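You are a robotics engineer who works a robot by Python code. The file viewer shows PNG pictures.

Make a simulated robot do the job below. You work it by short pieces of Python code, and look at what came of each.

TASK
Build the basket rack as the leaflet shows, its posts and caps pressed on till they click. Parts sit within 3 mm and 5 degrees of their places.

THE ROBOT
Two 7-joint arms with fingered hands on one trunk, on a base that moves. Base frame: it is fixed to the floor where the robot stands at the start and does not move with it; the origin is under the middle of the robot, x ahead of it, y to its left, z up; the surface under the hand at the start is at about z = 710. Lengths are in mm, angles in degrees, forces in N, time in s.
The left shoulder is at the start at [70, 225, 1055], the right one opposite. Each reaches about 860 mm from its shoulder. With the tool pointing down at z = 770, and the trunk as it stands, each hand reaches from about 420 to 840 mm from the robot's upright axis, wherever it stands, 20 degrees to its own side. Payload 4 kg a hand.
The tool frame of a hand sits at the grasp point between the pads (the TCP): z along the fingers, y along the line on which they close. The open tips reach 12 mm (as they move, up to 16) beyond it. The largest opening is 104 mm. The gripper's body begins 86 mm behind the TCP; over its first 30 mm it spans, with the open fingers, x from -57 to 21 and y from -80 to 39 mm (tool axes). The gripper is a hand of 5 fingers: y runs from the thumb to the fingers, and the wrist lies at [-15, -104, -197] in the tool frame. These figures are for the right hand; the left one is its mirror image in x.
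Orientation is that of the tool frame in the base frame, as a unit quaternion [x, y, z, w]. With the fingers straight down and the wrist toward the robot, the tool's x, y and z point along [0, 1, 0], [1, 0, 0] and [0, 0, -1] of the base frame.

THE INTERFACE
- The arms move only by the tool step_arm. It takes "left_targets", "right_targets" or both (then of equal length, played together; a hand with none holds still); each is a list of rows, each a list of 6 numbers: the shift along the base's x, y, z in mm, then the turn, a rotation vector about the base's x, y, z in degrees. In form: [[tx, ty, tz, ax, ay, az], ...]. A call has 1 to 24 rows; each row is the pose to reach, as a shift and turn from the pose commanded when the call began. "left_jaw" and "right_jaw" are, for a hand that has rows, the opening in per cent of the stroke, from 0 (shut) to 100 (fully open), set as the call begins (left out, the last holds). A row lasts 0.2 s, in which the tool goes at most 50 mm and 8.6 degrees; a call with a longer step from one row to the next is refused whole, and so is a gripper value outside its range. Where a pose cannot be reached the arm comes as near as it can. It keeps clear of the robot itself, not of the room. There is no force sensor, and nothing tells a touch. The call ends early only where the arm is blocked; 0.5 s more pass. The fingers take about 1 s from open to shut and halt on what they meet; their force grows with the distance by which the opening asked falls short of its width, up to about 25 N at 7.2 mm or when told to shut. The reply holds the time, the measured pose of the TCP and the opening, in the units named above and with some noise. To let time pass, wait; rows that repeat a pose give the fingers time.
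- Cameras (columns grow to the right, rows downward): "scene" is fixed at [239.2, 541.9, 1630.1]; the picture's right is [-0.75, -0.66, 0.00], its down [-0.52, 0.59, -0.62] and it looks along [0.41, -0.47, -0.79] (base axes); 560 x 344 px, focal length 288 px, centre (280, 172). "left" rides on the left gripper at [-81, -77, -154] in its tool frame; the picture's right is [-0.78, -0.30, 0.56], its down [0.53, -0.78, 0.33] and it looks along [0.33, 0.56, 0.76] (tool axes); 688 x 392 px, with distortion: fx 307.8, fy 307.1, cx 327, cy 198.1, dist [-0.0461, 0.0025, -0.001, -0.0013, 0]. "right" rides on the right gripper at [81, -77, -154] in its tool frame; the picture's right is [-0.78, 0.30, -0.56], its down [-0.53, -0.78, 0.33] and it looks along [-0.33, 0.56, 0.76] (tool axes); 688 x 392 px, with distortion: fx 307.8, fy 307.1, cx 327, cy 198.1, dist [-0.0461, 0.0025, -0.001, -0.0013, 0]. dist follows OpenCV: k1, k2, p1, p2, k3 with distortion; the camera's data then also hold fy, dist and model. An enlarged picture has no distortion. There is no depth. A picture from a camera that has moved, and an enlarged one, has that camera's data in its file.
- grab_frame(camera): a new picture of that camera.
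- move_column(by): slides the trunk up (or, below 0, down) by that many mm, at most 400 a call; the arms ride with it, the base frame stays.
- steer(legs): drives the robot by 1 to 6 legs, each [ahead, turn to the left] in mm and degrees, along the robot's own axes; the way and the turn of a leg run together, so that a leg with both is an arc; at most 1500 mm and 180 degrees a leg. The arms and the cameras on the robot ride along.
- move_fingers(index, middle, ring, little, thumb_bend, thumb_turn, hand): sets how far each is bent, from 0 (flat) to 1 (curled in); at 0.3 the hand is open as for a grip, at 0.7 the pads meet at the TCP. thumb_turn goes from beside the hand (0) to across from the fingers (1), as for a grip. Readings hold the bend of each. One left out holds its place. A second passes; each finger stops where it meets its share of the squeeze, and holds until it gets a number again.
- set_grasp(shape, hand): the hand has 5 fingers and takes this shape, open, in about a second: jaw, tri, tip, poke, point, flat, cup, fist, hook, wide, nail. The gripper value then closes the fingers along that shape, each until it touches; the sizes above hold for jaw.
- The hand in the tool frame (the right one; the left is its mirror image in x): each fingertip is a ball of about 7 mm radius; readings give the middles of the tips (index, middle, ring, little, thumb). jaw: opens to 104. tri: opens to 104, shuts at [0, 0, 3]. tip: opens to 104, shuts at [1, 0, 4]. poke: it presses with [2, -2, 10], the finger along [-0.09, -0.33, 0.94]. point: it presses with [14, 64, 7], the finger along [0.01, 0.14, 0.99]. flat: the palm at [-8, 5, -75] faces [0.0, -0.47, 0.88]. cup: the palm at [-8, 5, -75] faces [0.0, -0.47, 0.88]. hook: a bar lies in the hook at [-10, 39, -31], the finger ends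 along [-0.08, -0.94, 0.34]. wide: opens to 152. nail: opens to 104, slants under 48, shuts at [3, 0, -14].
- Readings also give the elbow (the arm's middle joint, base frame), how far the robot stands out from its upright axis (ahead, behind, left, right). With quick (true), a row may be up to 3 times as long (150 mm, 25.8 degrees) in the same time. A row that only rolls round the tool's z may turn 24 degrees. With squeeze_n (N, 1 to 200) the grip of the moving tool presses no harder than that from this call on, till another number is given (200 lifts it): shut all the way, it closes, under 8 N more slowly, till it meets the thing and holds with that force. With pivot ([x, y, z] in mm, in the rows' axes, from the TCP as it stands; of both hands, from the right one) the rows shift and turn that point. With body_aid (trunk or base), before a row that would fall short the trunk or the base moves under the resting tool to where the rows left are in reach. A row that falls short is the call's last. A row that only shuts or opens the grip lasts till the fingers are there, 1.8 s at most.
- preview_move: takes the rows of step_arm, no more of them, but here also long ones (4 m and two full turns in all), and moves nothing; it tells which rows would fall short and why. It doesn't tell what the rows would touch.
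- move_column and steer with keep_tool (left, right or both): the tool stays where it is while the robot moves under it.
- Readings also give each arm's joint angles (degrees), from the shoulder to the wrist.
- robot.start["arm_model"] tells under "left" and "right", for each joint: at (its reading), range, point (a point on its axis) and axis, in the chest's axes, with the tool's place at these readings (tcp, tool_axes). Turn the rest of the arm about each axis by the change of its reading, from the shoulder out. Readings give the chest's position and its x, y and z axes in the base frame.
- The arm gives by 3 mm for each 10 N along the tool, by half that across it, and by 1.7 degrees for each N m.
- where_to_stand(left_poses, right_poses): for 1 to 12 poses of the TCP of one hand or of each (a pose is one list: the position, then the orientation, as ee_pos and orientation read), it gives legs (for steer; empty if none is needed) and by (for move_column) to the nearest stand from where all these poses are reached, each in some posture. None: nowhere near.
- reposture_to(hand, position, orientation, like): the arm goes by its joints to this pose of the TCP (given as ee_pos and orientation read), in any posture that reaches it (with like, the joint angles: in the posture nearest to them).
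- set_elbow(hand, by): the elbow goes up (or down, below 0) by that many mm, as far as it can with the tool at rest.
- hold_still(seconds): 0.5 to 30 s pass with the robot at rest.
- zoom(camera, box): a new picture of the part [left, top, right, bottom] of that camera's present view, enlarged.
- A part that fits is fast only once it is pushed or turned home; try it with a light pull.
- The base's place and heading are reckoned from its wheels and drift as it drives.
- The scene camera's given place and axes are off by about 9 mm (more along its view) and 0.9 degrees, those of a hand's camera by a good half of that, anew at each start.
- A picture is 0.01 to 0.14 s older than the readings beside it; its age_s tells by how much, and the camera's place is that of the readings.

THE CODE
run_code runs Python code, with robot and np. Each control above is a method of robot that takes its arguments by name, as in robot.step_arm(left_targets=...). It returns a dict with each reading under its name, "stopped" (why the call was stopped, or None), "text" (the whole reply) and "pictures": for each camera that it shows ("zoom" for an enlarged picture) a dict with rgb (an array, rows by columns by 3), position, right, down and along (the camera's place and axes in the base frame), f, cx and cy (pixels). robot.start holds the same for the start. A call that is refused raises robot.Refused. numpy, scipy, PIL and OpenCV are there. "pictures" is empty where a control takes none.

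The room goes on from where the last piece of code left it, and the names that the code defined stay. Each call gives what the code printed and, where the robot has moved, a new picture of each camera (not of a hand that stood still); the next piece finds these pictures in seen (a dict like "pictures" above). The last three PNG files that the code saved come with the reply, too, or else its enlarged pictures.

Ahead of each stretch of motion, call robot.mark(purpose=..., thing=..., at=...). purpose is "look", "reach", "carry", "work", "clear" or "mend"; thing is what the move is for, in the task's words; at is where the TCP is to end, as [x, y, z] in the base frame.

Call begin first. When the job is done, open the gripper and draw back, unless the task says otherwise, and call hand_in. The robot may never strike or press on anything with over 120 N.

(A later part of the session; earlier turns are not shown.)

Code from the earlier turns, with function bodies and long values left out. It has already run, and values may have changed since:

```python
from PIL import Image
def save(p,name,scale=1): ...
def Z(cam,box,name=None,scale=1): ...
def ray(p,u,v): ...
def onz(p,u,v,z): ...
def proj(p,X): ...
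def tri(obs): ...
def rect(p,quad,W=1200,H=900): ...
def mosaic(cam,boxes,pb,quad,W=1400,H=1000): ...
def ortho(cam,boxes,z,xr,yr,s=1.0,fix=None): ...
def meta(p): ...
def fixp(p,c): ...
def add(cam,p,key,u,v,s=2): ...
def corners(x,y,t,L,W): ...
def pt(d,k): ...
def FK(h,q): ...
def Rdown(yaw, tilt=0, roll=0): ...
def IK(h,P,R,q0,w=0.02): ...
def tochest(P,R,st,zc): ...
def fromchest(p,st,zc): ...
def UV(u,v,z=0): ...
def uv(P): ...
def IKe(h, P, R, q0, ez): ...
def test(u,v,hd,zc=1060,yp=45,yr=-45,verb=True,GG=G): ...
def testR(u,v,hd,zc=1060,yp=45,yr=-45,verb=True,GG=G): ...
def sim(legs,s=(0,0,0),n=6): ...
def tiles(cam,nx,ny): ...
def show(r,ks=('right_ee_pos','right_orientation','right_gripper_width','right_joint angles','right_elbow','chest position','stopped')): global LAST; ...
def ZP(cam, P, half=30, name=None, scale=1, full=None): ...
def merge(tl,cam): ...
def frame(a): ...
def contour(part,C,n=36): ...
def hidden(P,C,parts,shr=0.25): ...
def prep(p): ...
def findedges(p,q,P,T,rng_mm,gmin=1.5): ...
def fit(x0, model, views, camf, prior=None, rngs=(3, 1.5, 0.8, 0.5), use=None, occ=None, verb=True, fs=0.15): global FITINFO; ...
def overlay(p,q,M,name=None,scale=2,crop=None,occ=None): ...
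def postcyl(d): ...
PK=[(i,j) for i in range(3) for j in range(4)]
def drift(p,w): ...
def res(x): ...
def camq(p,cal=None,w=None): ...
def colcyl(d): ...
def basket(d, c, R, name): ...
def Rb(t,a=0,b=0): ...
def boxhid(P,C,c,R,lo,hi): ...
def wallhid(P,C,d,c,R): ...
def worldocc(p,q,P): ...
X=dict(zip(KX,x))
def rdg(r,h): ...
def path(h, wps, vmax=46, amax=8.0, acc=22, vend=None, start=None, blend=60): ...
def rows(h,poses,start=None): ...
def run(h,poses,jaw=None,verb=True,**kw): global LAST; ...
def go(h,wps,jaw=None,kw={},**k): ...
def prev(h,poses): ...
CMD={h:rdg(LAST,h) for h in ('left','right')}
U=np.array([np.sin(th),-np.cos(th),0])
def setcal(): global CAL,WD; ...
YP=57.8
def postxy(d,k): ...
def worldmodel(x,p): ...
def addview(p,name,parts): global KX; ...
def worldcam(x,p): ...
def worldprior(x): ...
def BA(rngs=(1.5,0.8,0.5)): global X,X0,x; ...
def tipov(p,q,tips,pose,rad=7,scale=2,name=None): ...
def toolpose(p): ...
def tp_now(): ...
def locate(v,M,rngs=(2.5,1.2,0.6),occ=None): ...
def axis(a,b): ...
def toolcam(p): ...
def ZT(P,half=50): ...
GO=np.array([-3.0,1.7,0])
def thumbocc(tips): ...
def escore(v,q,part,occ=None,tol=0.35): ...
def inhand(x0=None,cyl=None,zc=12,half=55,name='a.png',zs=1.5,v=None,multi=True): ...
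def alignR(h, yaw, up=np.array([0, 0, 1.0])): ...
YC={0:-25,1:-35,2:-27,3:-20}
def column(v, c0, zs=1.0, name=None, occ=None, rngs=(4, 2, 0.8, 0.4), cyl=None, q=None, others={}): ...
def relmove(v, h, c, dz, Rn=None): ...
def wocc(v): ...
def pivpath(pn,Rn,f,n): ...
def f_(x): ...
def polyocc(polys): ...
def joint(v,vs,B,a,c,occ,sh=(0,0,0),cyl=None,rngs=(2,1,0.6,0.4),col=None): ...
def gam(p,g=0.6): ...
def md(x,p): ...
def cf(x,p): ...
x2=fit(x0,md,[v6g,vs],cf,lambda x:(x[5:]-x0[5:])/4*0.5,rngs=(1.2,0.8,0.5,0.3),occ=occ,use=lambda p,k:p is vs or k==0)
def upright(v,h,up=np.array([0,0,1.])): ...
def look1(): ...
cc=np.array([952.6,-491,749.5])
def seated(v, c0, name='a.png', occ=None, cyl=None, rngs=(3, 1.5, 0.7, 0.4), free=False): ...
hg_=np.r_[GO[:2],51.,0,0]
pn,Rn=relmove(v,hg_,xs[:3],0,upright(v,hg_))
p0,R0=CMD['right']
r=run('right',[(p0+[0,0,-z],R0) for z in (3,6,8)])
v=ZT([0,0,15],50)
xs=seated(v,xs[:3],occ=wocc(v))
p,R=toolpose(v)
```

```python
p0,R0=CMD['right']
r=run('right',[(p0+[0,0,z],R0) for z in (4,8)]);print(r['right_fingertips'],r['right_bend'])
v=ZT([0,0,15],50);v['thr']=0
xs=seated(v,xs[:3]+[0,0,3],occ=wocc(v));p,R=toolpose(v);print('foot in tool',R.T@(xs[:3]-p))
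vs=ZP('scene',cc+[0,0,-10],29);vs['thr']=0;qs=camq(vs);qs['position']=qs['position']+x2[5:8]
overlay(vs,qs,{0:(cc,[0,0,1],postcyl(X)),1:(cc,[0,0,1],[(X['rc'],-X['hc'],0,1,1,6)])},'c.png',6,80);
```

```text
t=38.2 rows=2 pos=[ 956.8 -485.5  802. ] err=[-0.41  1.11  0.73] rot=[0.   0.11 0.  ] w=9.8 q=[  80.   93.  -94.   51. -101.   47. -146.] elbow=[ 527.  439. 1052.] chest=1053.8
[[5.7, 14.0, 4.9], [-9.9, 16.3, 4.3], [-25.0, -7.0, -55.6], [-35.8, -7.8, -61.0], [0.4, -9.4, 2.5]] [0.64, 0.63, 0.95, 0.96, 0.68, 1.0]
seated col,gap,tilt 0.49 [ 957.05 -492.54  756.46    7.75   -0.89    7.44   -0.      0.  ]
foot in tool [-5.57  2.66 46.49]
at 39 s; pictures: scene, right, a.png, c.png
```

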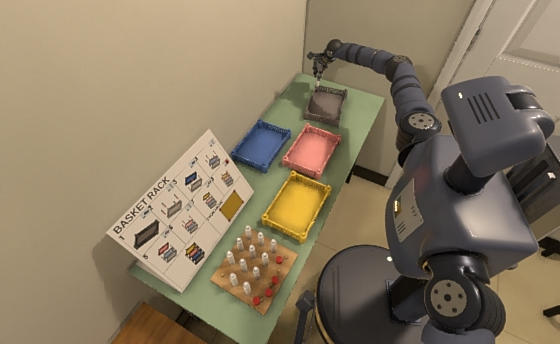

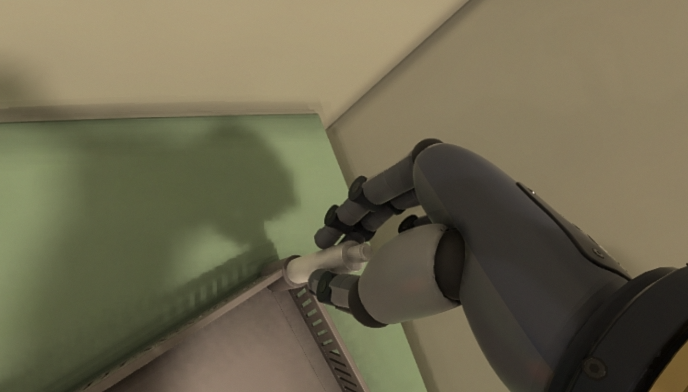

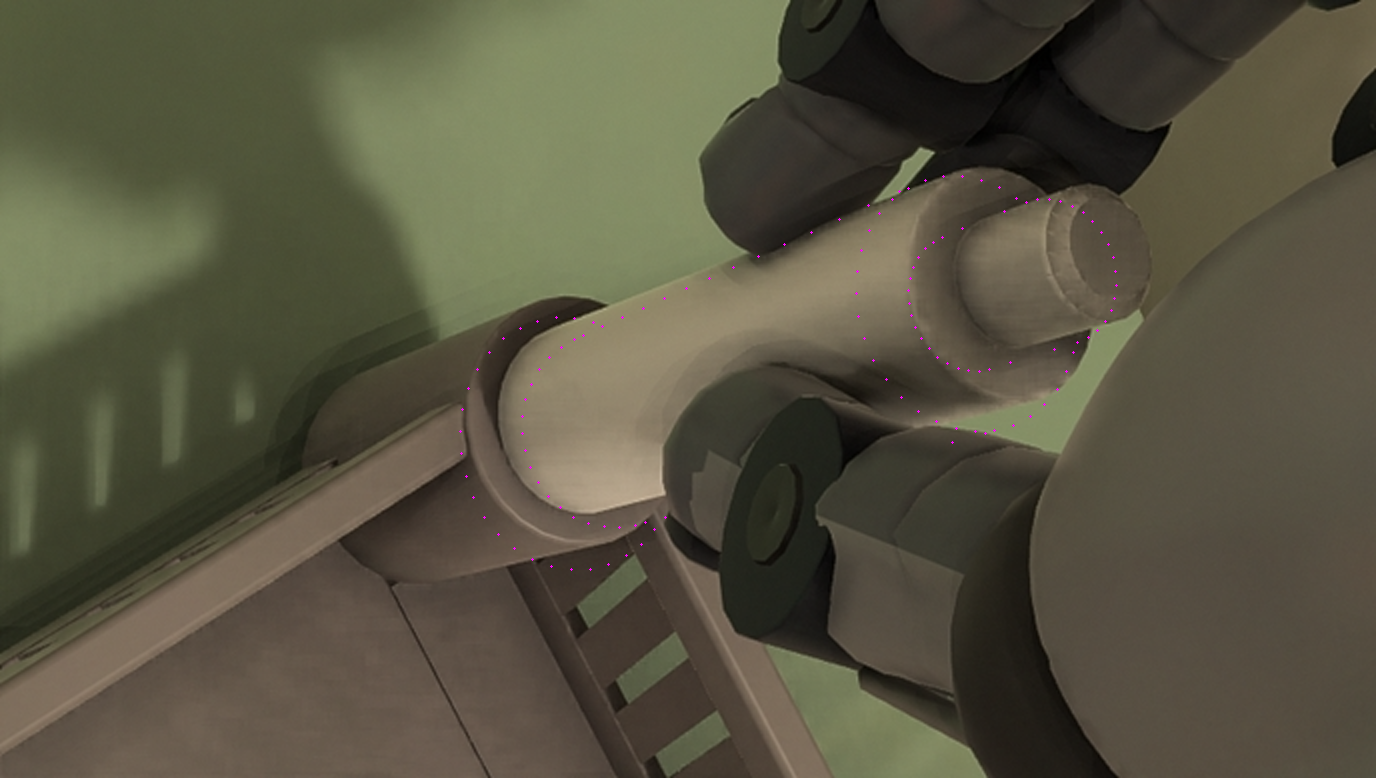

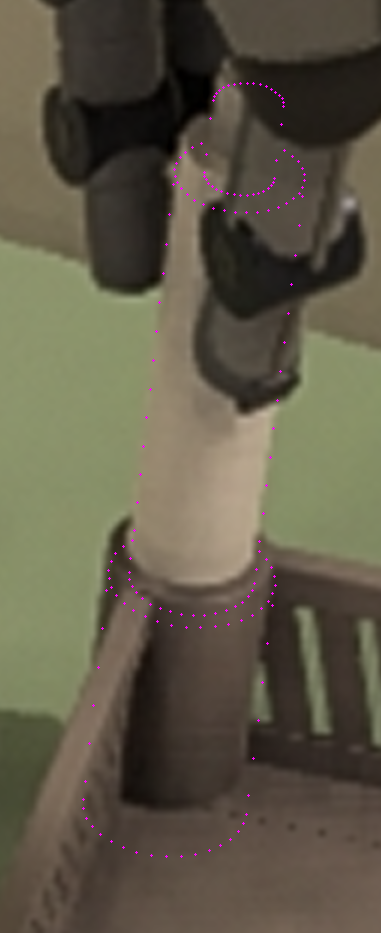

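```python
p0,R0=CMD['right']
r=run('right',[(p0+[0,0,-4.5],R0)])
GO=np.array([-5.0,2.3,0])
def topick(k,zsafe=None,pre=[]):
    P=np.r_[postxy(X,k),0];p0,R0=CMD['right'];zs=zsafe or max(p0[2]+45,850)
    Rn=Rdown(YP)
    wps=[(np.r_[p0[:2],zs],R0,40),(UV(230,735,max(zs-20,870)),None,200),(P+[8,-35,850]-Rn@GO,None,40),(P+[0,0,822]-Rn@GO,Rn)]
    ps=path('right',wps,vmax=49.5,acc=25,vend=25)
    return ps
robot.mark(purpose='clear',thing='post',at=[956,-486,850])
ps=topick((0,1));print(len(ps))
p0,R0=CMD['right']
r=run('right',[(p0,R0),(p0+[0,0,14],R0),(p0+[0,0,42],R0)],jaw=36)
v=ZT([0,0,55],50);v['thr']=0
xs=seated(v,cc+[2,0,1],occ=wocc(v))
VG=merge(tiles('right',4,4),'right')
```

```text
t=39.4 rows=1 pos=[ 957.3 -486.1  798.5] err=[0.09 0.51 1.73] rot=[-0.09  0.06  0.  ] w=10.7 q=[  79.   92.  -94.   51. -101.   46. -145.] elbow=[ 528.  438. 1052.] chest=1053.9
22
t=40.6 rows=3 pos=[ 956.4 -486.6  840.6] err=[-0.81  0.01  1.83] rot=[0.   0.11 0.  ] w=36.2 q=[  83.   94.  -87.   52. -106.   54. -148.] elbow=[ 526.  432. 1055.] chest=1053.9
seated col,gap,tilt 1.25 [ 954.61 -492.21  751.06    0.63    0.15   -0.15    0.      0.  ]
at 41 s; pictures: scene, right, a.png
```

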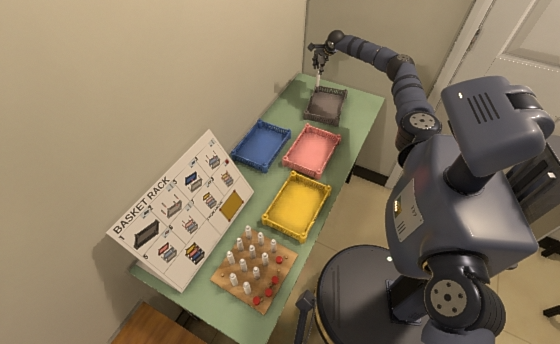

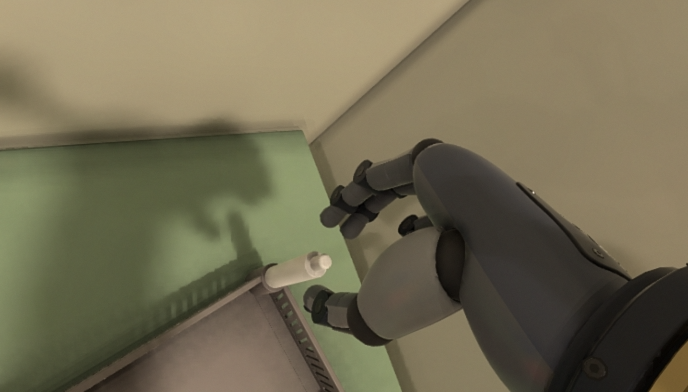

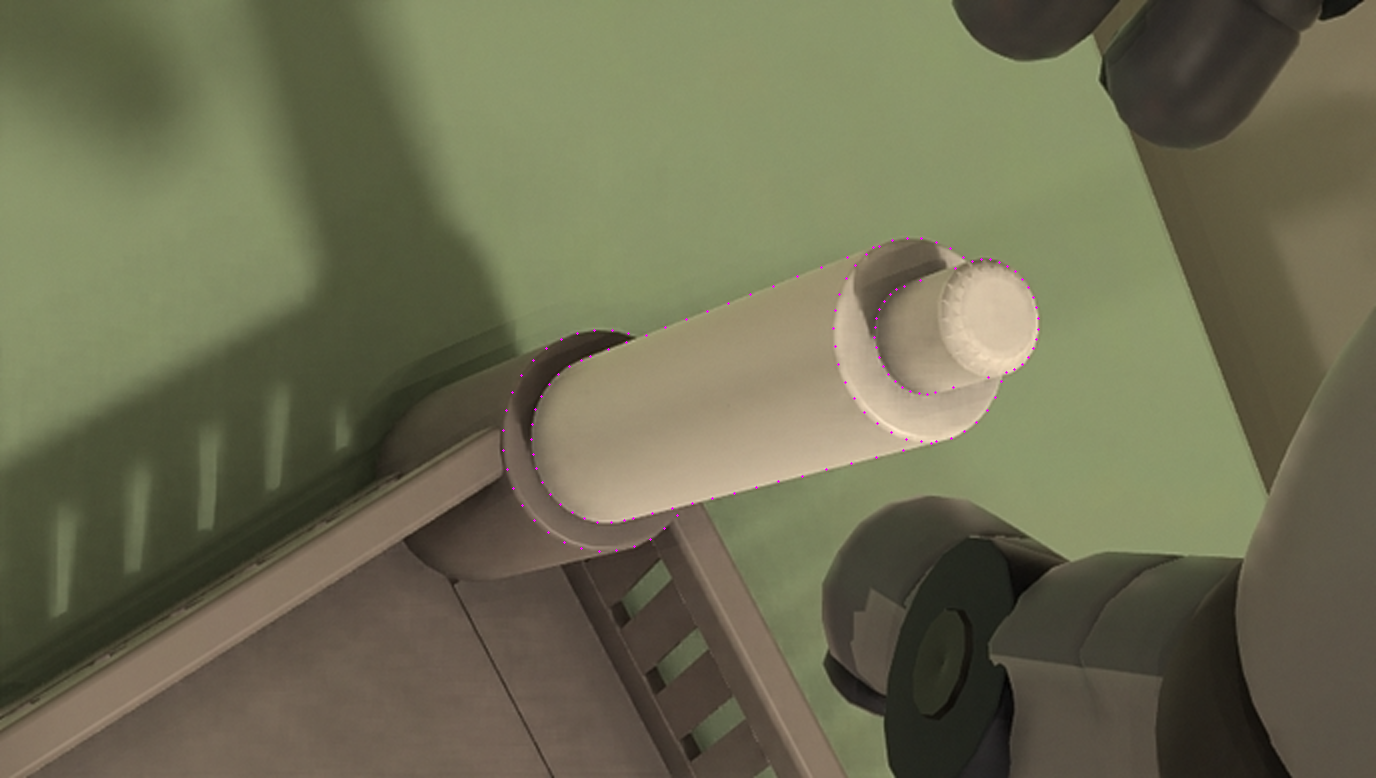

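```python
LEFTP=[k for k in PK if k!=(0,0)]
def topick(k,release=False,zs=None):
    P=np.r_[postxy(X,k),0];p0,R0=CMD['right'];Rn=Rdown(YP)
    wps=([(p0+[0,0,50],R0,30)] if release else [])
    zs=zs or max(p0[2]+(50 if release else 15),870)
    wps+=[(UV(230,735,zs),None,200),(P+[8,-35,850]-Rn@GO,None,40),(P+[0,0,820]-Rn@GO,Rn)]
    ps=path('right',wps,vmax=49.5,acc=25,vend=25)
    return ([(p0,R0)] if release else [])+ps
def measpost(k):
    v=ZT([8,-8,70],75);v['thr']=0
    M={kk:(np.r_[postxy(X,kk),X['zb']],[0,0,1],postcyl(X)) for kk in LEFTP}
    d=locate(v,M,occ=wocc(v));q=camq(v);q['position']=q['position']+d
    overlay(v,q,M,'a.png',1.5)
    return v,np.r_[postxy(X,k),X['zb']]-d
robot.mark(purpose='reach',thing='post',at=[*postxy(X,(0,1)),770])
r=run('right',topick((0,1)))
v,c=measpost((0,1));print(c,c-np.r_[postxy(X,(0,1)),X['zb']])
```

```text
t=45.7 rows=21 pos=[582.8 407.2 819.9] err=[-0.6  1.9 -0.1] rot=[-0.   -0.    0.15] w=36.4 q=[  83.   12.  -88.   88. -128.   70. -120.] elbow=[ 145.  627. 1017.] chest=1054.7
n 557 med|r| mm 0.175 inl 0.73
[587.71 404.66 719.38] [-1.14  0.08  0.27]
at 46 s; pictures: scene, right, a.png
```

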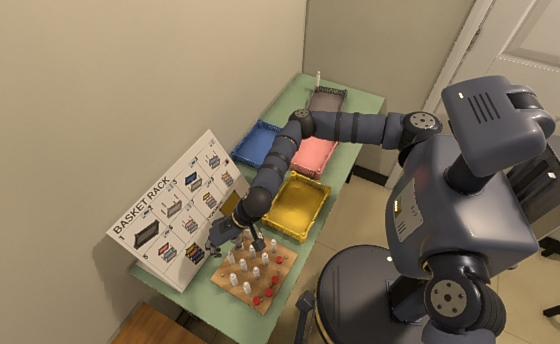

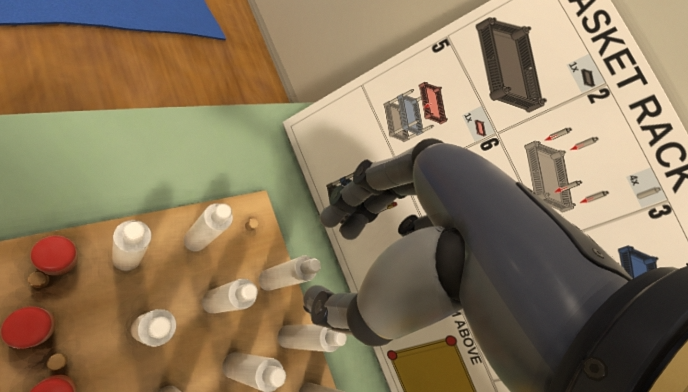

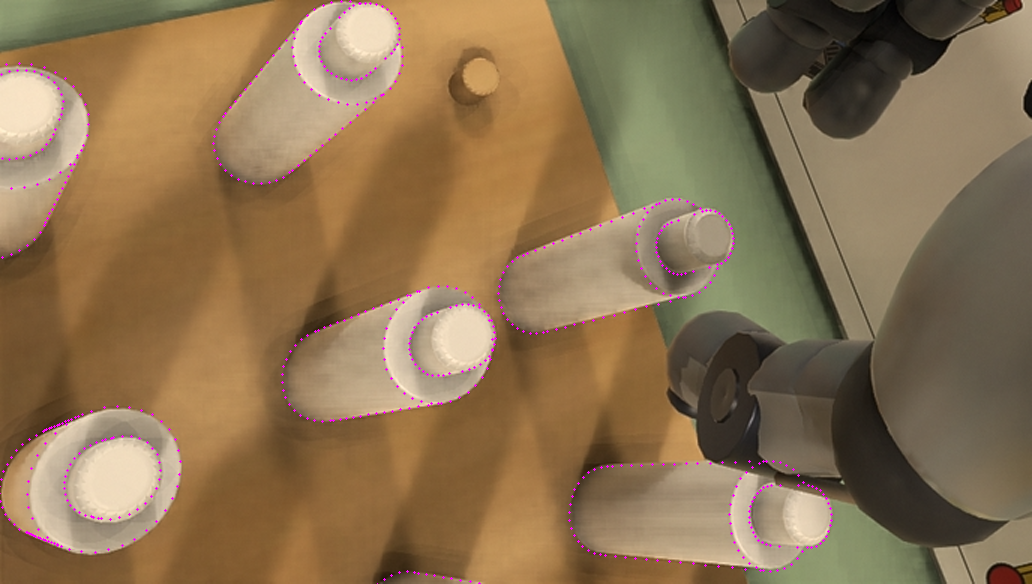

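```python
def pick(v,c,k,nums=(0.672,0.672,0.652)):
    hg_=np.r_[GO[:2],51.,0,0]
    pn,Rn=relmove(v,hg_,c,0,upright(v,hg_))
    go('right',[(pn,Rn)],acc=17,vmax=30)
    r=robot.move_fingers(index=nums[0],middle=nums[1],thumb_bend=nums[2],hand='right');show(r,('time_s','right_fingertips','right_bend','right_gripper_width'))
    LEFTP.remove(k)
pick(v,c,(0,1))
h=inhand(name='b.png',multi=False)
robot.mark(purpose='carry',thing='post',at=[822,-552,801])
p0,R0=CMD['right']
r=run('right',[(p0+[0,0,z],R0) for z in (8,30,66,95)]);print(r['right_fingertips'],r['right_bend'])
h=inhand()
```

```text
t=46.7 rows=3 pos=[581.4 405.  770.3] err=[-1.42  1.68 -0.99] rot=[ 0.   -0.05  0.15] w=36.4 q=[  79.   12.  -91.   87. -133.   66. -118.] elbow=[148. 623. 992.] chest=1054.7
{'time_s': 47.9, 'right_fingertips': [[6.8, 9.1, 3.8], [-10.6, 9.9, 3.8], [-25.0, -7.0, -55.6], [-35.8, -7.8, -61.0], [-0.5, -15.8, 3.2]], 'right_bend': [0.69, 0.68, 0.95, 0.96, 0.66, 1.0], 'right_gripper_width': 11.6}
inhand [(0.34, array([-5.03,  2.7 , 52.17, -1.54,  0.92]))]
t=49.1 rows=4 pos=[581.8 404.9 866.2] err=[-1.02  1.58 -0.09] rot=[ 0.   -0.05  0.15] w=11.3 q=[  88.   13.  -86.   90. -123.   73. -121.] elbow=[ 147.  632. 1043.] chest=1054.6
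[[5.7, 12.2, 4.4], [-11.9, 12.1, 2.8], [-25.0, -7.0, -55.6], [-35.8, -7.8, -61.0], [1.2, -14.3, 2.8]] [0.67, 0.67, 0.95, 0.96, 0.65, 1.0]
inhand [(0.94, array([-6.84,  3.39, 50.94,  0.63, -1.  ])), (0.93, array([-6.84,  3.38, 50.93,  0.63, -1.01])), (0.93, array([-6.85,  3.4 , 50.97,  0.62, -1.  ]))]
at 49 s; pictures: scene, right, b.png, a.png
```

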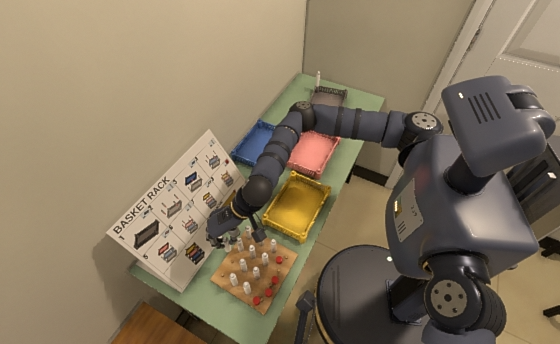

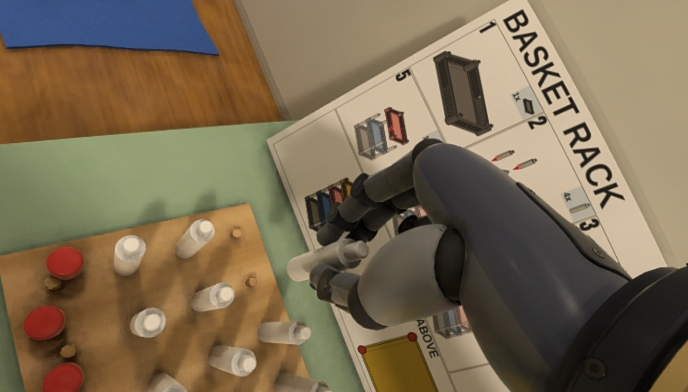

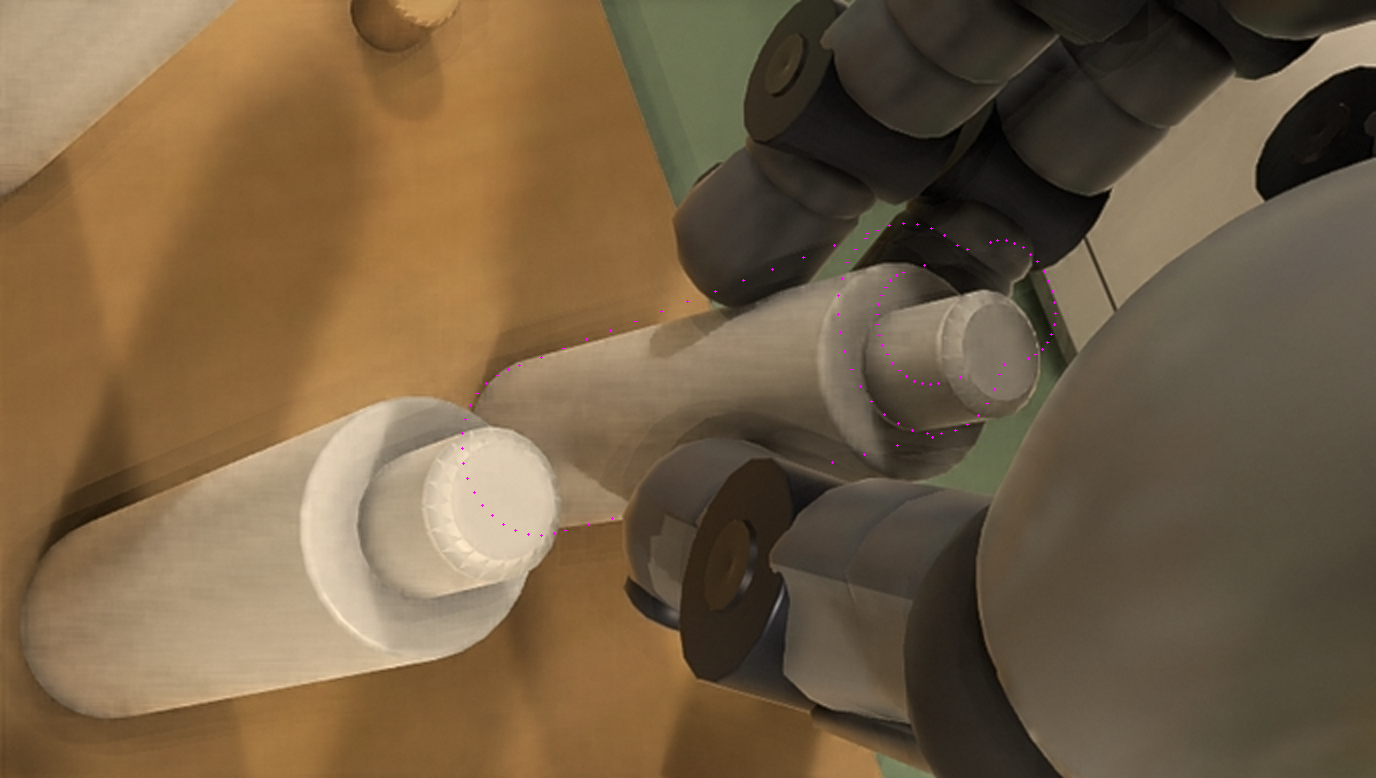

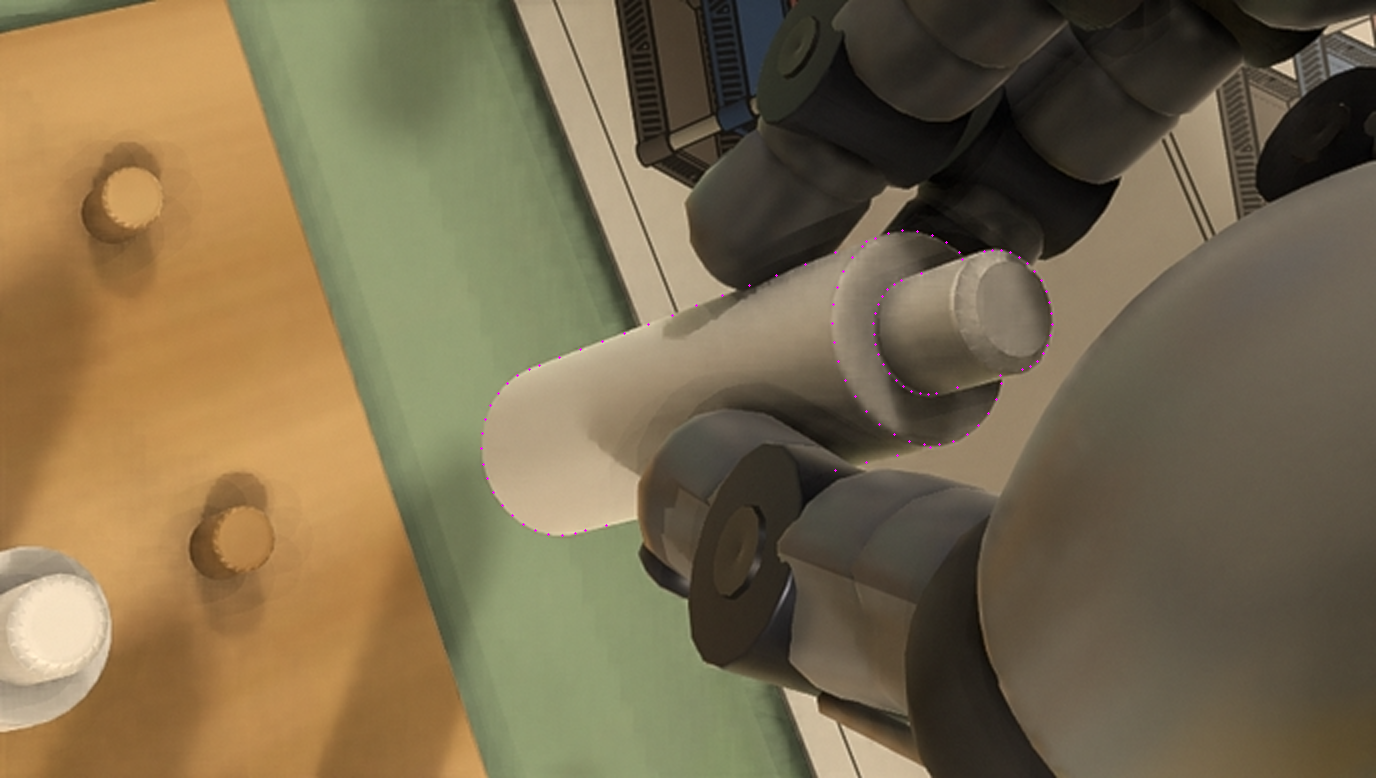

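```python
SSH=x2[5:8].copy()
def scam(v):
    q=camq(v);q['position']=q['position']+SSH;return q
RK=dict(x=X['g_x']-1.5,y=X['g_y']+0.5,t=X['g_t'],z=749.8-X['hc'])
def rackmodel(x,z): return basket(X,np.array([x[0],x[1],z]),Rb(x[2]),'k')
def rackscene(name='c.png',use=(0,1,2,3),posts=()):
    v=ZP('scene',[RK['x'],RK['y'],RK['z']+30],29);v['thr']=0;q=scam(v)
    def md(x,p):
        M=rackmodel(x,RK['z'])
        for i in posts:
            b=M[('k',i)];M[('k',i)]=(b[0],b[1],b[2][:1]);M[('p',i)]=(b[0]+[0,0,X['hc']+0.6],[0,0,1],postcyl(X))
        return M
    occ=lambda p,q,P:wallhid(P,q['position'],X,np.array([RK['x'],RK['y'],RK['z']]),Rb(RK['t']))
    xx=fit([RK['x'],RK['y'],RK['t']],md,[v],lambda x,p:q,rngs=(4,2,1.2),occ=occ,use=lambda p,k:k[1] in use,fs=0.4)
    RK.update(x=xx[0],y=xx[1],t=xx[2]);print('rack',xx,corners(*xx,X['L'],X['W']).tolist())
    if name: overlay(v,q,md(xx,v),name,3,40,occ)
def rc(i): return np.r_[corners(RK['x'],RK['y'],RK['t'],X['L'],X['W'])[i],RK['z']+X['hc']]
rackscene(posts=(2,))
```

```text
n 204 med|r| mm 0.35 inl 0.45
rack [ 847.   -425.93   23.23] [[736.6528420565397, -355.0438507318861], [822.3759081482584, -554.7545642376798], [957.3534348819461, -496.8173247076985], [871.6303687902274, -297.1066112019048]]
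at 49 s; pictures: c.png
```

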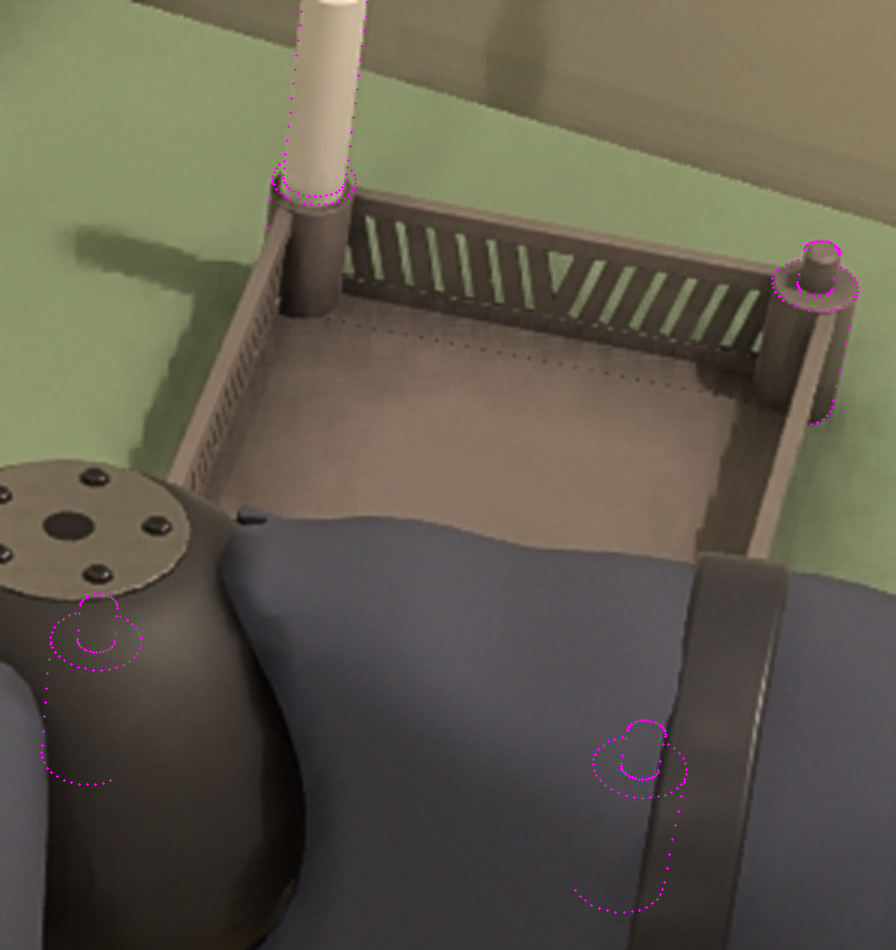

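```python
def setrk(i,c,t=None):
    if t is not None: RK['t']=t
    d=np.array(c[:2])-rc(i)[:2];RK['x']+=d[0];RK['y']+=d[1]
setrk(2,(955,-491.5),23.7);print(rc(1))
def carry(h,c,yaw,zmid=875,dz=7,zover=None,lift=False):
    R=alignR(h,yaw);tgt=c+[0,0,X['hg']+dz]-R@h[:3];p0,R0=CMD['right']
    wps=([(p0+[0,0,100],R0,25)] if lift else [])+[(UV(230,735,zmid),None,200),(tgt-U*30+[0,0,zover or 25],None,40),(tgt,R)]
    ps=path('right',wps,vmax=49.5,acc=25,vend=16)
    r=run('right',ps);print(r['right_fingertips']);return r
def hover(h,c0,cyl=None):
    v=ZT([-3,3,22],52);v['thr']=0
    h=inhand(h,v=v,name=None,cyl=cyl)
    p,R=toolpose(v);Bw=p+R@h[:3];aw=R@(-axis(-h[3],-h[4]));part=(Bw,aw,cyl or postcyl(X))
    c=column(v,c0,name='a.png',occ=wocc(v),others={1:part},rngs=(3,1.5,0.8,0.4))
    print('foot-column',Bw-c,'axis',aw)
    return v,h,c
carry(h,rc(1),YC[1]-5)
v,h,c=hover(h,rc(1))
```

```text
[ 820.5  -550.54  749.8 ]
t=54.0 rows=22 pos=[ 821.5 -543.1  818.9] err=[-1.13  1.02 -1.26] rot=[-0.04  0.02 -0.1 ] w=10.8 q=[  87.  118.  -96.   79. -113.   55. -132.] elbow=[ 553.  302. 1061.] chest=1056.9
[[5.5, 11.8, 3.4], [-11.9, 12.1, 2.8], [-25.0, -7.0, -55.6], [-35.8, -7.8, -61.0], [1.5, -13.6, 1.3]]
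inhand [(0.83, array([-6.85,  3.15, 50.77,  0.79, -0.44])), (0.83, array([-6.86,  3.17, 50.81,  0.78, -0.42])), (0.83, array([-6.87,  3.17, 50.83,  0.77, -0.42]))]
column [(0.31, array([ 823.29, -554.85,  750.11])), (0.17, array([ 816.55, -551.04,  749.99]))]
foot-column [-3.18  5.83 18.99] axis [ 0.01 -0.    1.  ]
at 54 s; pictures: scene, right, a.png
```

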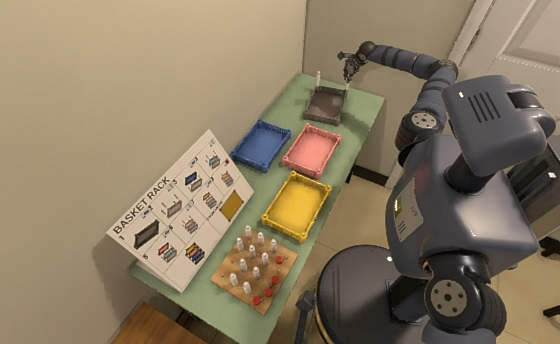

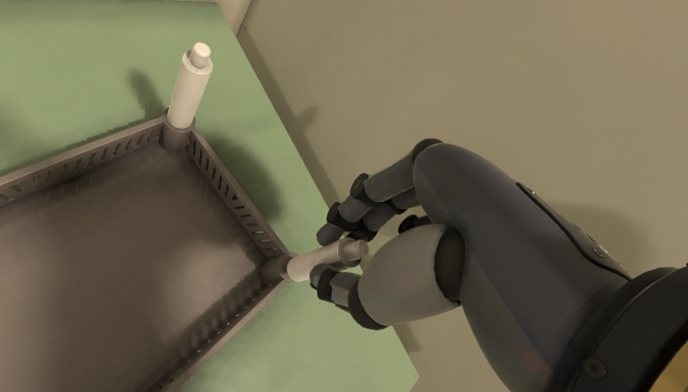

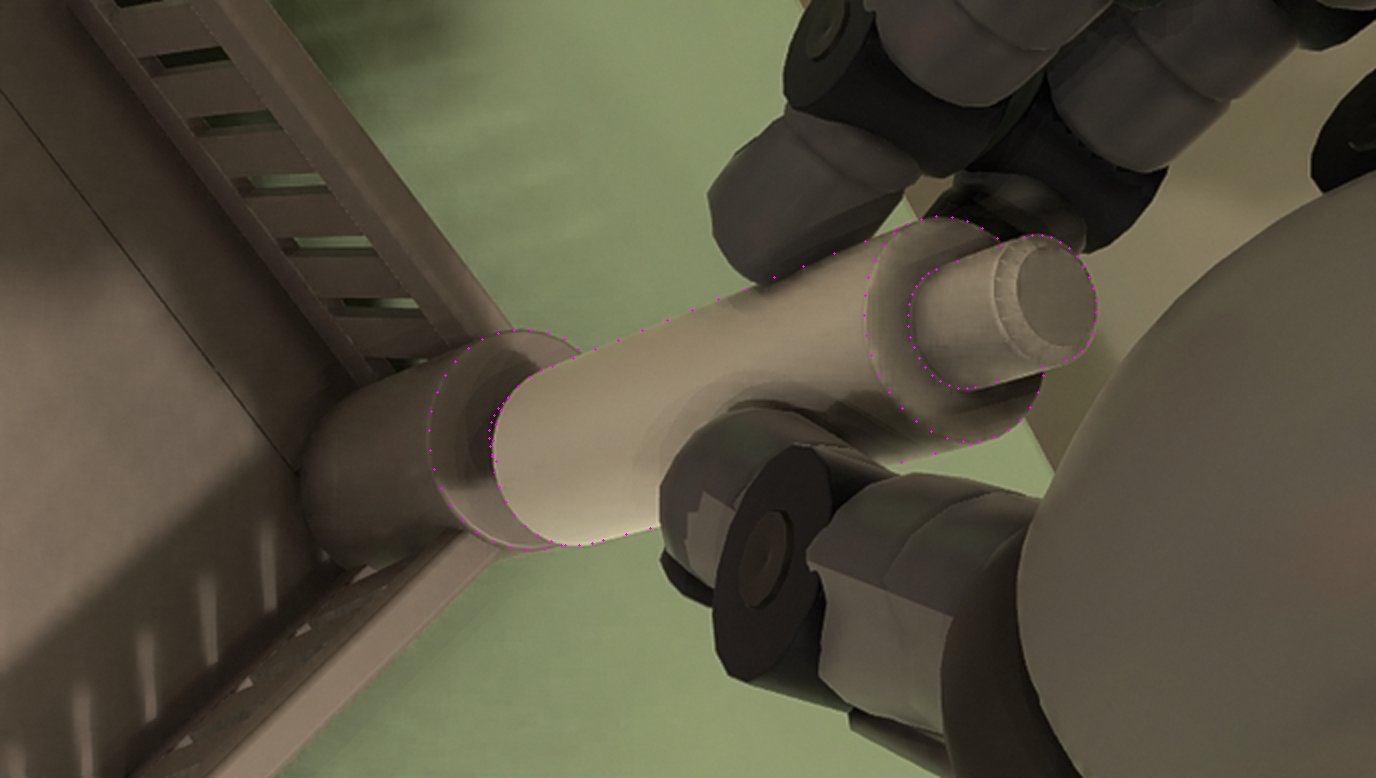

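```python
def rackhand(v,h,i,c,posts,others=None,name='b.png',cyl=None,zs=1.5):
    # fit rack (x,y,yaw,z) in the hand camera: corner i in v, and the other visible corners
    setrk(i,c);f=robot.grab_frame(camera='right')['pictures']['right'];f['cam']='right';qf=camq(f)
    p,R=toolpose(v);held=(p+R@h[:3],R@(-axis(-h[3],-h[4])),cyl or postcyl(X))
    v['k']=i;vs=[v]
    for j in range(4):
        if j==i or (others is not None and j not in others): continue
        a=proj(qf,rc(j))[0];dep=(rc(j)-qf['position'])@qf['along']
        if dep>50 and 15<a[0]<673 and 15<a[1]<377 and (others is not None or a[0]<300 or a[1]<140):
            w=ZP('right',rc(j)+[0,0,25 if j in posts else 0],55 if j in posts else 36,full=f);w['k']=j;w['thr']=0;vs.append(w)
    def md(x,p):
        j=p['k'];cj=np.r_[corners(x[0],x[1],x[2],X['L'],X['W'])[j],x[3]]
        if j in posts: return {0:(cj,[0,0,1],[(X['rc'],-X['hc'],0,1,0,0)]),2:(cj+[0,0,0.6],[0,0,1],(cyl or postcyl(X)))}
        M={0:(cj,[0,0,1],[(X['rc'],-X['hc'],0,1,0,0),(X['rg'],0,X['hg']-1,2,1,2)])}
        if j==i: M[1]=held
        return M
    wo=wocc(v);occ=lambda p,q,P:wo(p,q,P) if p is v else np.zeros(len(P),bool)
    best=[]
    for dt in ((0,0.8,-0.8,1.6,-1.6) if len(vs)>1 else (0,)):
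        t0=RK['t']+dt;ci=corners(0,0,t0,X['L'],X['W'])[i];x0=np.array([c[0]-ci[0],c[1]-ci[1],t0,c[2]])
        xx=fit(x0,md,vs,lambda x,p:camq(p),lambda x:np.r_[(x[3]-x0[3])/zs*0.3,(x[2]-x0[2])*0.05],rngs=(2,1,0.5),occ=occ,use=lambda p,k:k!=1,verb=False)
        best.append((sum(escore(p,camq(p),pt_,occ) for p in vs for k,pt_ in md(xx,p).items() if k!=1),xx))
    best.sort(key=lambda b:-b[0]);xx=best[0][1]
    RK.update(x=xx[0],y=xx[1],t=xx[2]);cn=np.r_[rc(i)[:2],xx[3]]
    if name: Image.fromarray(np.vstack([overlay(p,camq(p),md(xx,p),None,1.3,occ=occ) for p in vs])).save(name)
    print('rack',[p['k'] for p in vs],round(best[0][0],2),xx,'corner',cn,'foot-col',held[0]-cn)
    return cn
c1=rackhand(v,h,1,c,posts=(2,))
```

```text
rack [1, 2] 1.93 [ 843.25 -424.48   25.27  751.65] corner [ 823.23 -554.1   751.65] foot-col [-3.11  5.07 17.44]
at 54 s; pictures: b.png
```

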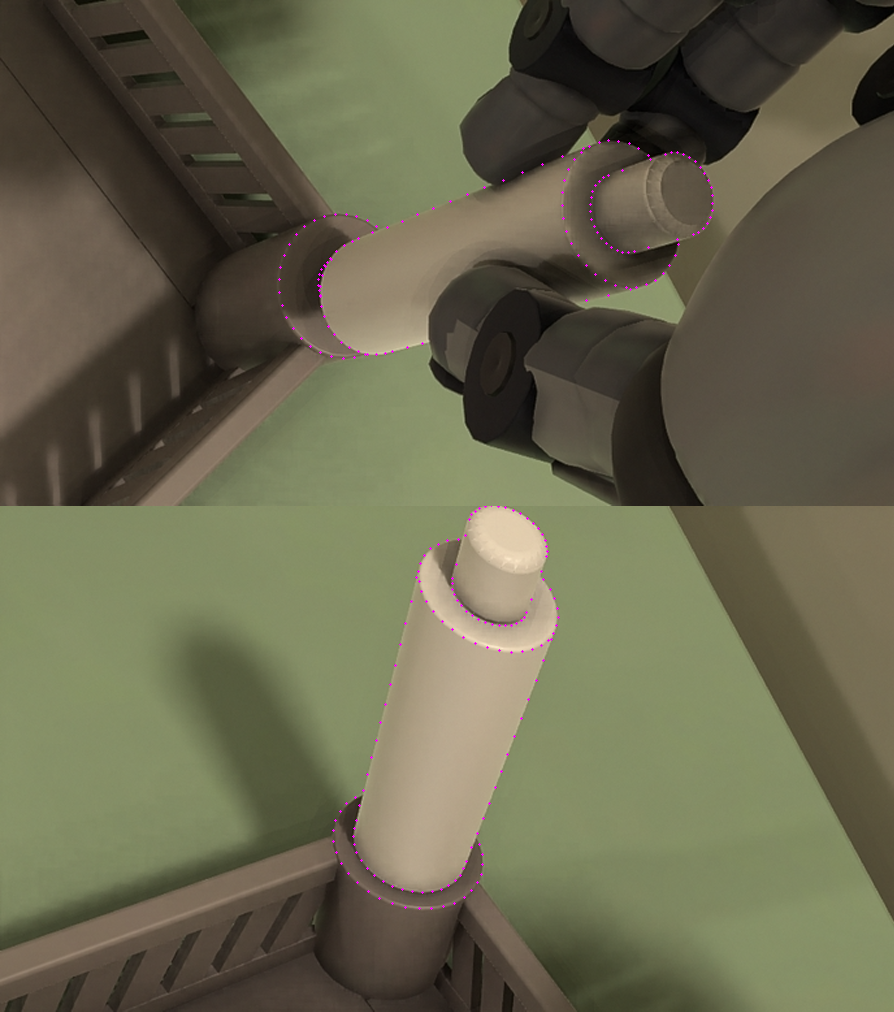

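```python
def align(v,h,c,dz=14.3):
    pn,Rn=relmove(v,h,c,dz,upright(v,h));r=run('right',pivpath(pn,Rn,h[:3],1));return r
align(v,h,c1)
def hover2(h,i,posts,c0=None,others=None):
    v=ZT([-3,3,22],52);v['thr']=0
    h=inhand(h,v=v,name=None,multi=False)
    p,R=toolpose(v);Bw=p+R@h[:3];aw=R@(-axis(-h[3],-h[4]));part=(Bw,aw,postcyl(X))
    c=column(v,rc(i)+[0,0,1] if c0 is None else c0,name=None,occ=wocc(v),others={1:part},rngs=(3,1.5,0.8,0.4))
    c=rackhand(v,h,i,c,posts,others);print('axis',aw)
    return v,h,c
v,h,c1=hover2(h,1,(2,),c1)
```

```text
t=54.6 rows=1 pos=[ 824.  -547.9  817.5] err=[-1.23  1.17  0.48] rot=[ 0.04 -0.07  0.05] w=10.8 q=[  87.  117.  -97.   78. -112.   53. -132.] elbow=[ 554.  297. 1060.] chest=1056.9
inhand [(0.8, array([-6.9 ,  3.18, 50.87,  0.76, -0.41]))]
column [(0.43, array([ 822.6 , -553.8 ,  750.47])), (0.42, array([ 822.61, -553.79,  750.48]))]
rack [1, 2] 1.96 [ 842.86 -424.2    25.15  750.58] corner [ 822.55 -553.78  750.58] foot-col [-0.73 -0.16 14.58]
axis [-0. -0.  1.]
at 55 s; pictures: scene, right, b.png
```

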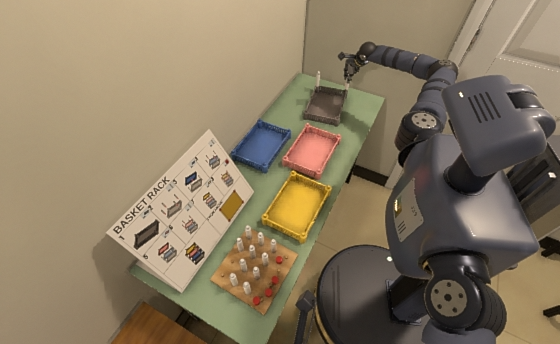

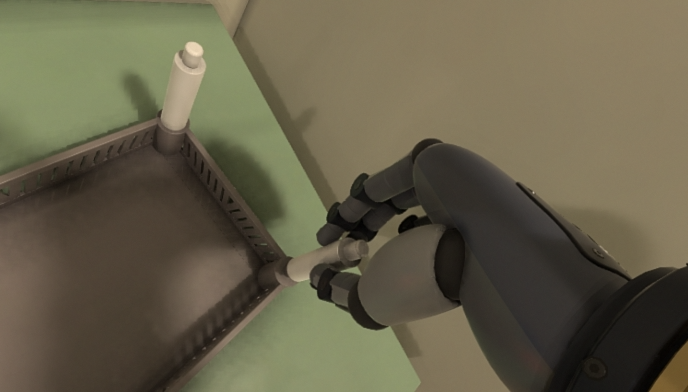

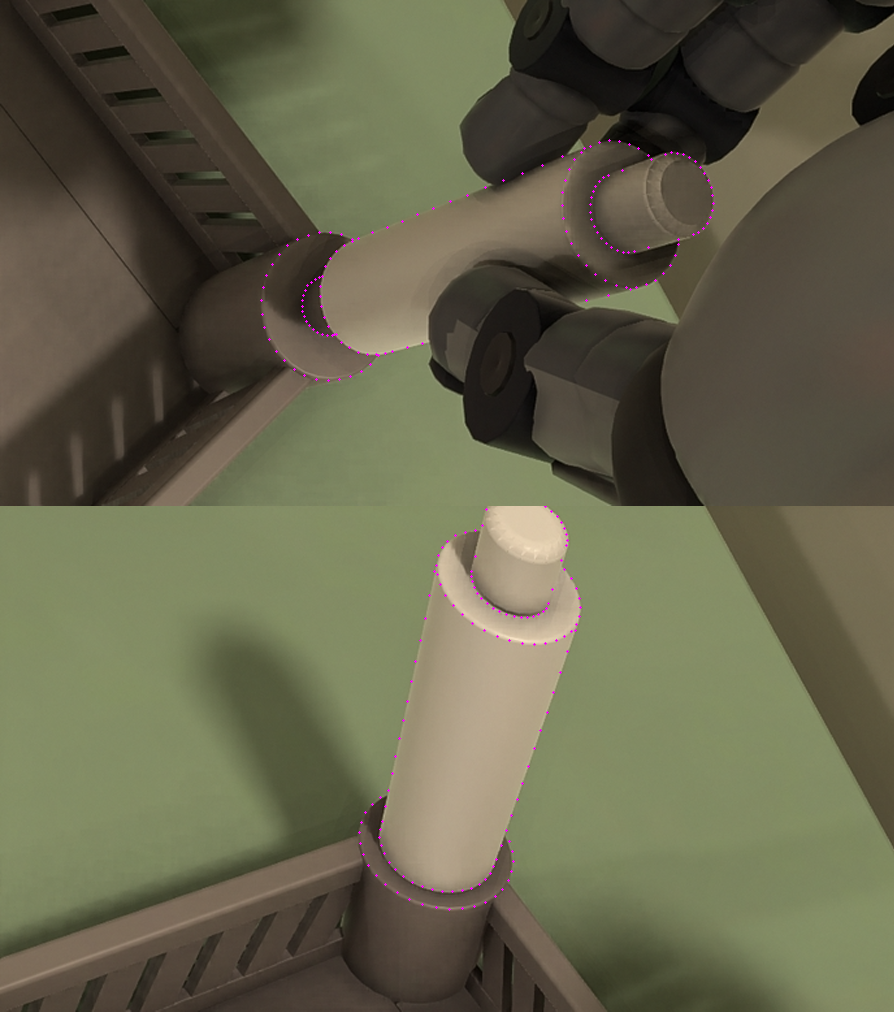

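```python
def state(c,gap,name='a.png',cyl=None,hh=None,zc=15):
    # column and held part fitted freely; starts from the in-hand pose
    v=ZT([-3,3,zc],52);v['thr']=0;cyl=cyl or postcyl(X)
    h2=inhand(h if hh is None else hh,v=v,name=None,cyl=cyl,zs=3)
    p,R=toolpose(v);Bw=p+R@h2[:3];aw=R@(-axis(-h2[3],-h2[4]));q=camq(v);occ=wocc(v)
    col=[(X['rc'],-X['hc'],0,1,0,0)]
    md=lambda x,p:{0:(x[:3],aw,cyl),1:(x[:3]-aw*x[3],aw,col)};best=[]
    for g in (0.6,3,6,9,12.5):
        xx=fit(np.r_[Bw,g],md,[v],lambda x,p:q,lambda x:(x[:3]-Bw)*3,rngs=(1.2,0.6,0.4),occ=occ,verb=False)
        best.append((escore(v,q,md(xx,v)[1],lambda p_,q_,P:occ(p_,q_,P)|hidden(P,q_['position'],[md(xx,v)[0]])),xx))
    best.sort(key=lambda b:-b[0]);xx=best[0][1]
    print('gap',round(xx[3],2),'score',round(best[0][0],2),'foot',Bw,'foot-c',Bw-c,'axis',aw)
    overlay(v,q,md(xx,v),name,occ=occ)
    return v,h2,xx[3]
robot.mark(purpose='work',thing='post',at=[824,-548,801])
pn,Rn=relmove(v,h,c1,14.5);
r=run('right',[(pn+[0,0,-z],Rn) for z in (1,5,10)]);print(r['right_fingertips'])
v,h,g=state(c1,5)
```

```text
t=55.7 rows=3 pos=[ 824.5 -548.6  807. ] err=[-1.45  0.3   0.07] rot=[ 0.04 -0.07  0.05] w=10.8 q=[  87.  117.  -98.   77. -113.   52. -131.] elbow=[ 555.  302. 1061.] chest=1056.9
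[[5.5, 11.8, 3.4], [-11.9, 12.1, 2.8], [-25.0, -7.0, -55.6], [-35.8, -7.8, -61.0], [1.5, -13.6, 1.3]]
inhand [(0.79, array([-6.92,  3.04, 50.47,  1.07, -0.48])), (0.78, array([-6.9 ,  3.02, 50.45,  1.07, -0.48])), (0.78, array([-6.9 ,  3.02, 50.44,  1.07, -0.49]))]
gap 5.62 score 0.83 foot [ 823.12 -554.16  757.3 ] foot-c [ 0.57 -0.39  6.72] axis [0. 0. 1.]
at 56 s; pictures: scene, right, a.png
```

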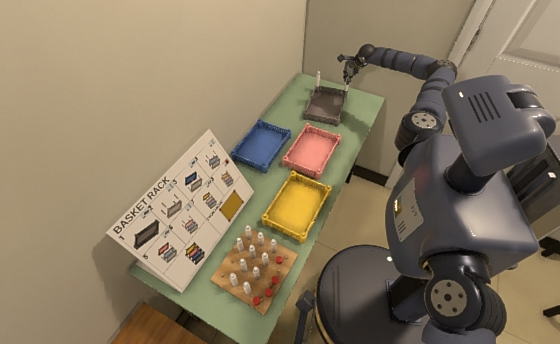

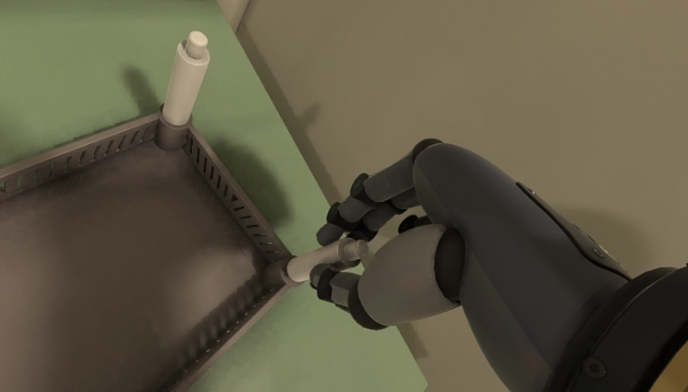

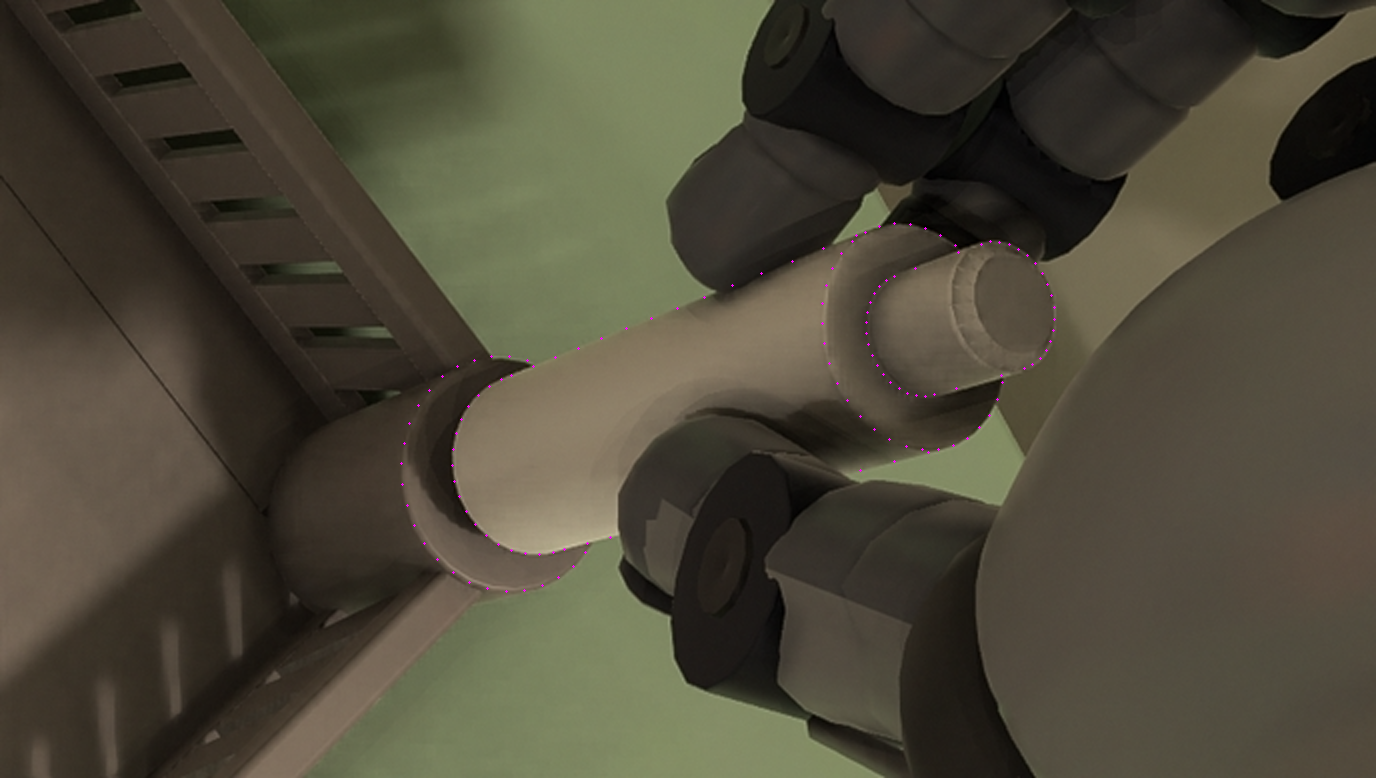

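```python
p0,R0=CMD['right']
r=run('right',[(p0+[0,0,-z],R0) for z in (5,9,13)]);print(r['right_fingertips'])
v,h,g=state(c1,0.6,hh=h-[0,0,3,0,0])
```

```text
t=56.8 rows=3 pos=[ 825.  -548.9  794.9] err=[-0.95  0.    0.97] rot=[-0.12 -0.27  0.05] w=12.6 q=[  87.  116. -100.   77. -113.   49. -130.] elbow=[ 552.  302. 1061.] chest=1056.8
[[6.0, 8.9, 3.8], [-9.0, 9.3, 4.0], [-25.0, -7.0, -55.6], [-35.8, -7.8, -61.0], [-1.1, -18.2, 3.9]]
inhand [(0.48, array([-5.33,  0.95, 44.5 , -1.61, -2.41])), (0.38, array([-9.58, -0.32, 48.5 ,  3.31,  1.56])), (0.38, array([-8.19, -1.71, 45.  ,  3.18,  2.53]))]
gap 2.14 score 0.17 foot [ 822.35 -551.88  751.31] foot-c [-0.2   1.9   0.74] axis [-0.06 -0.01  1.  ]
at 57 s; pictures: scene, right, a.png
```

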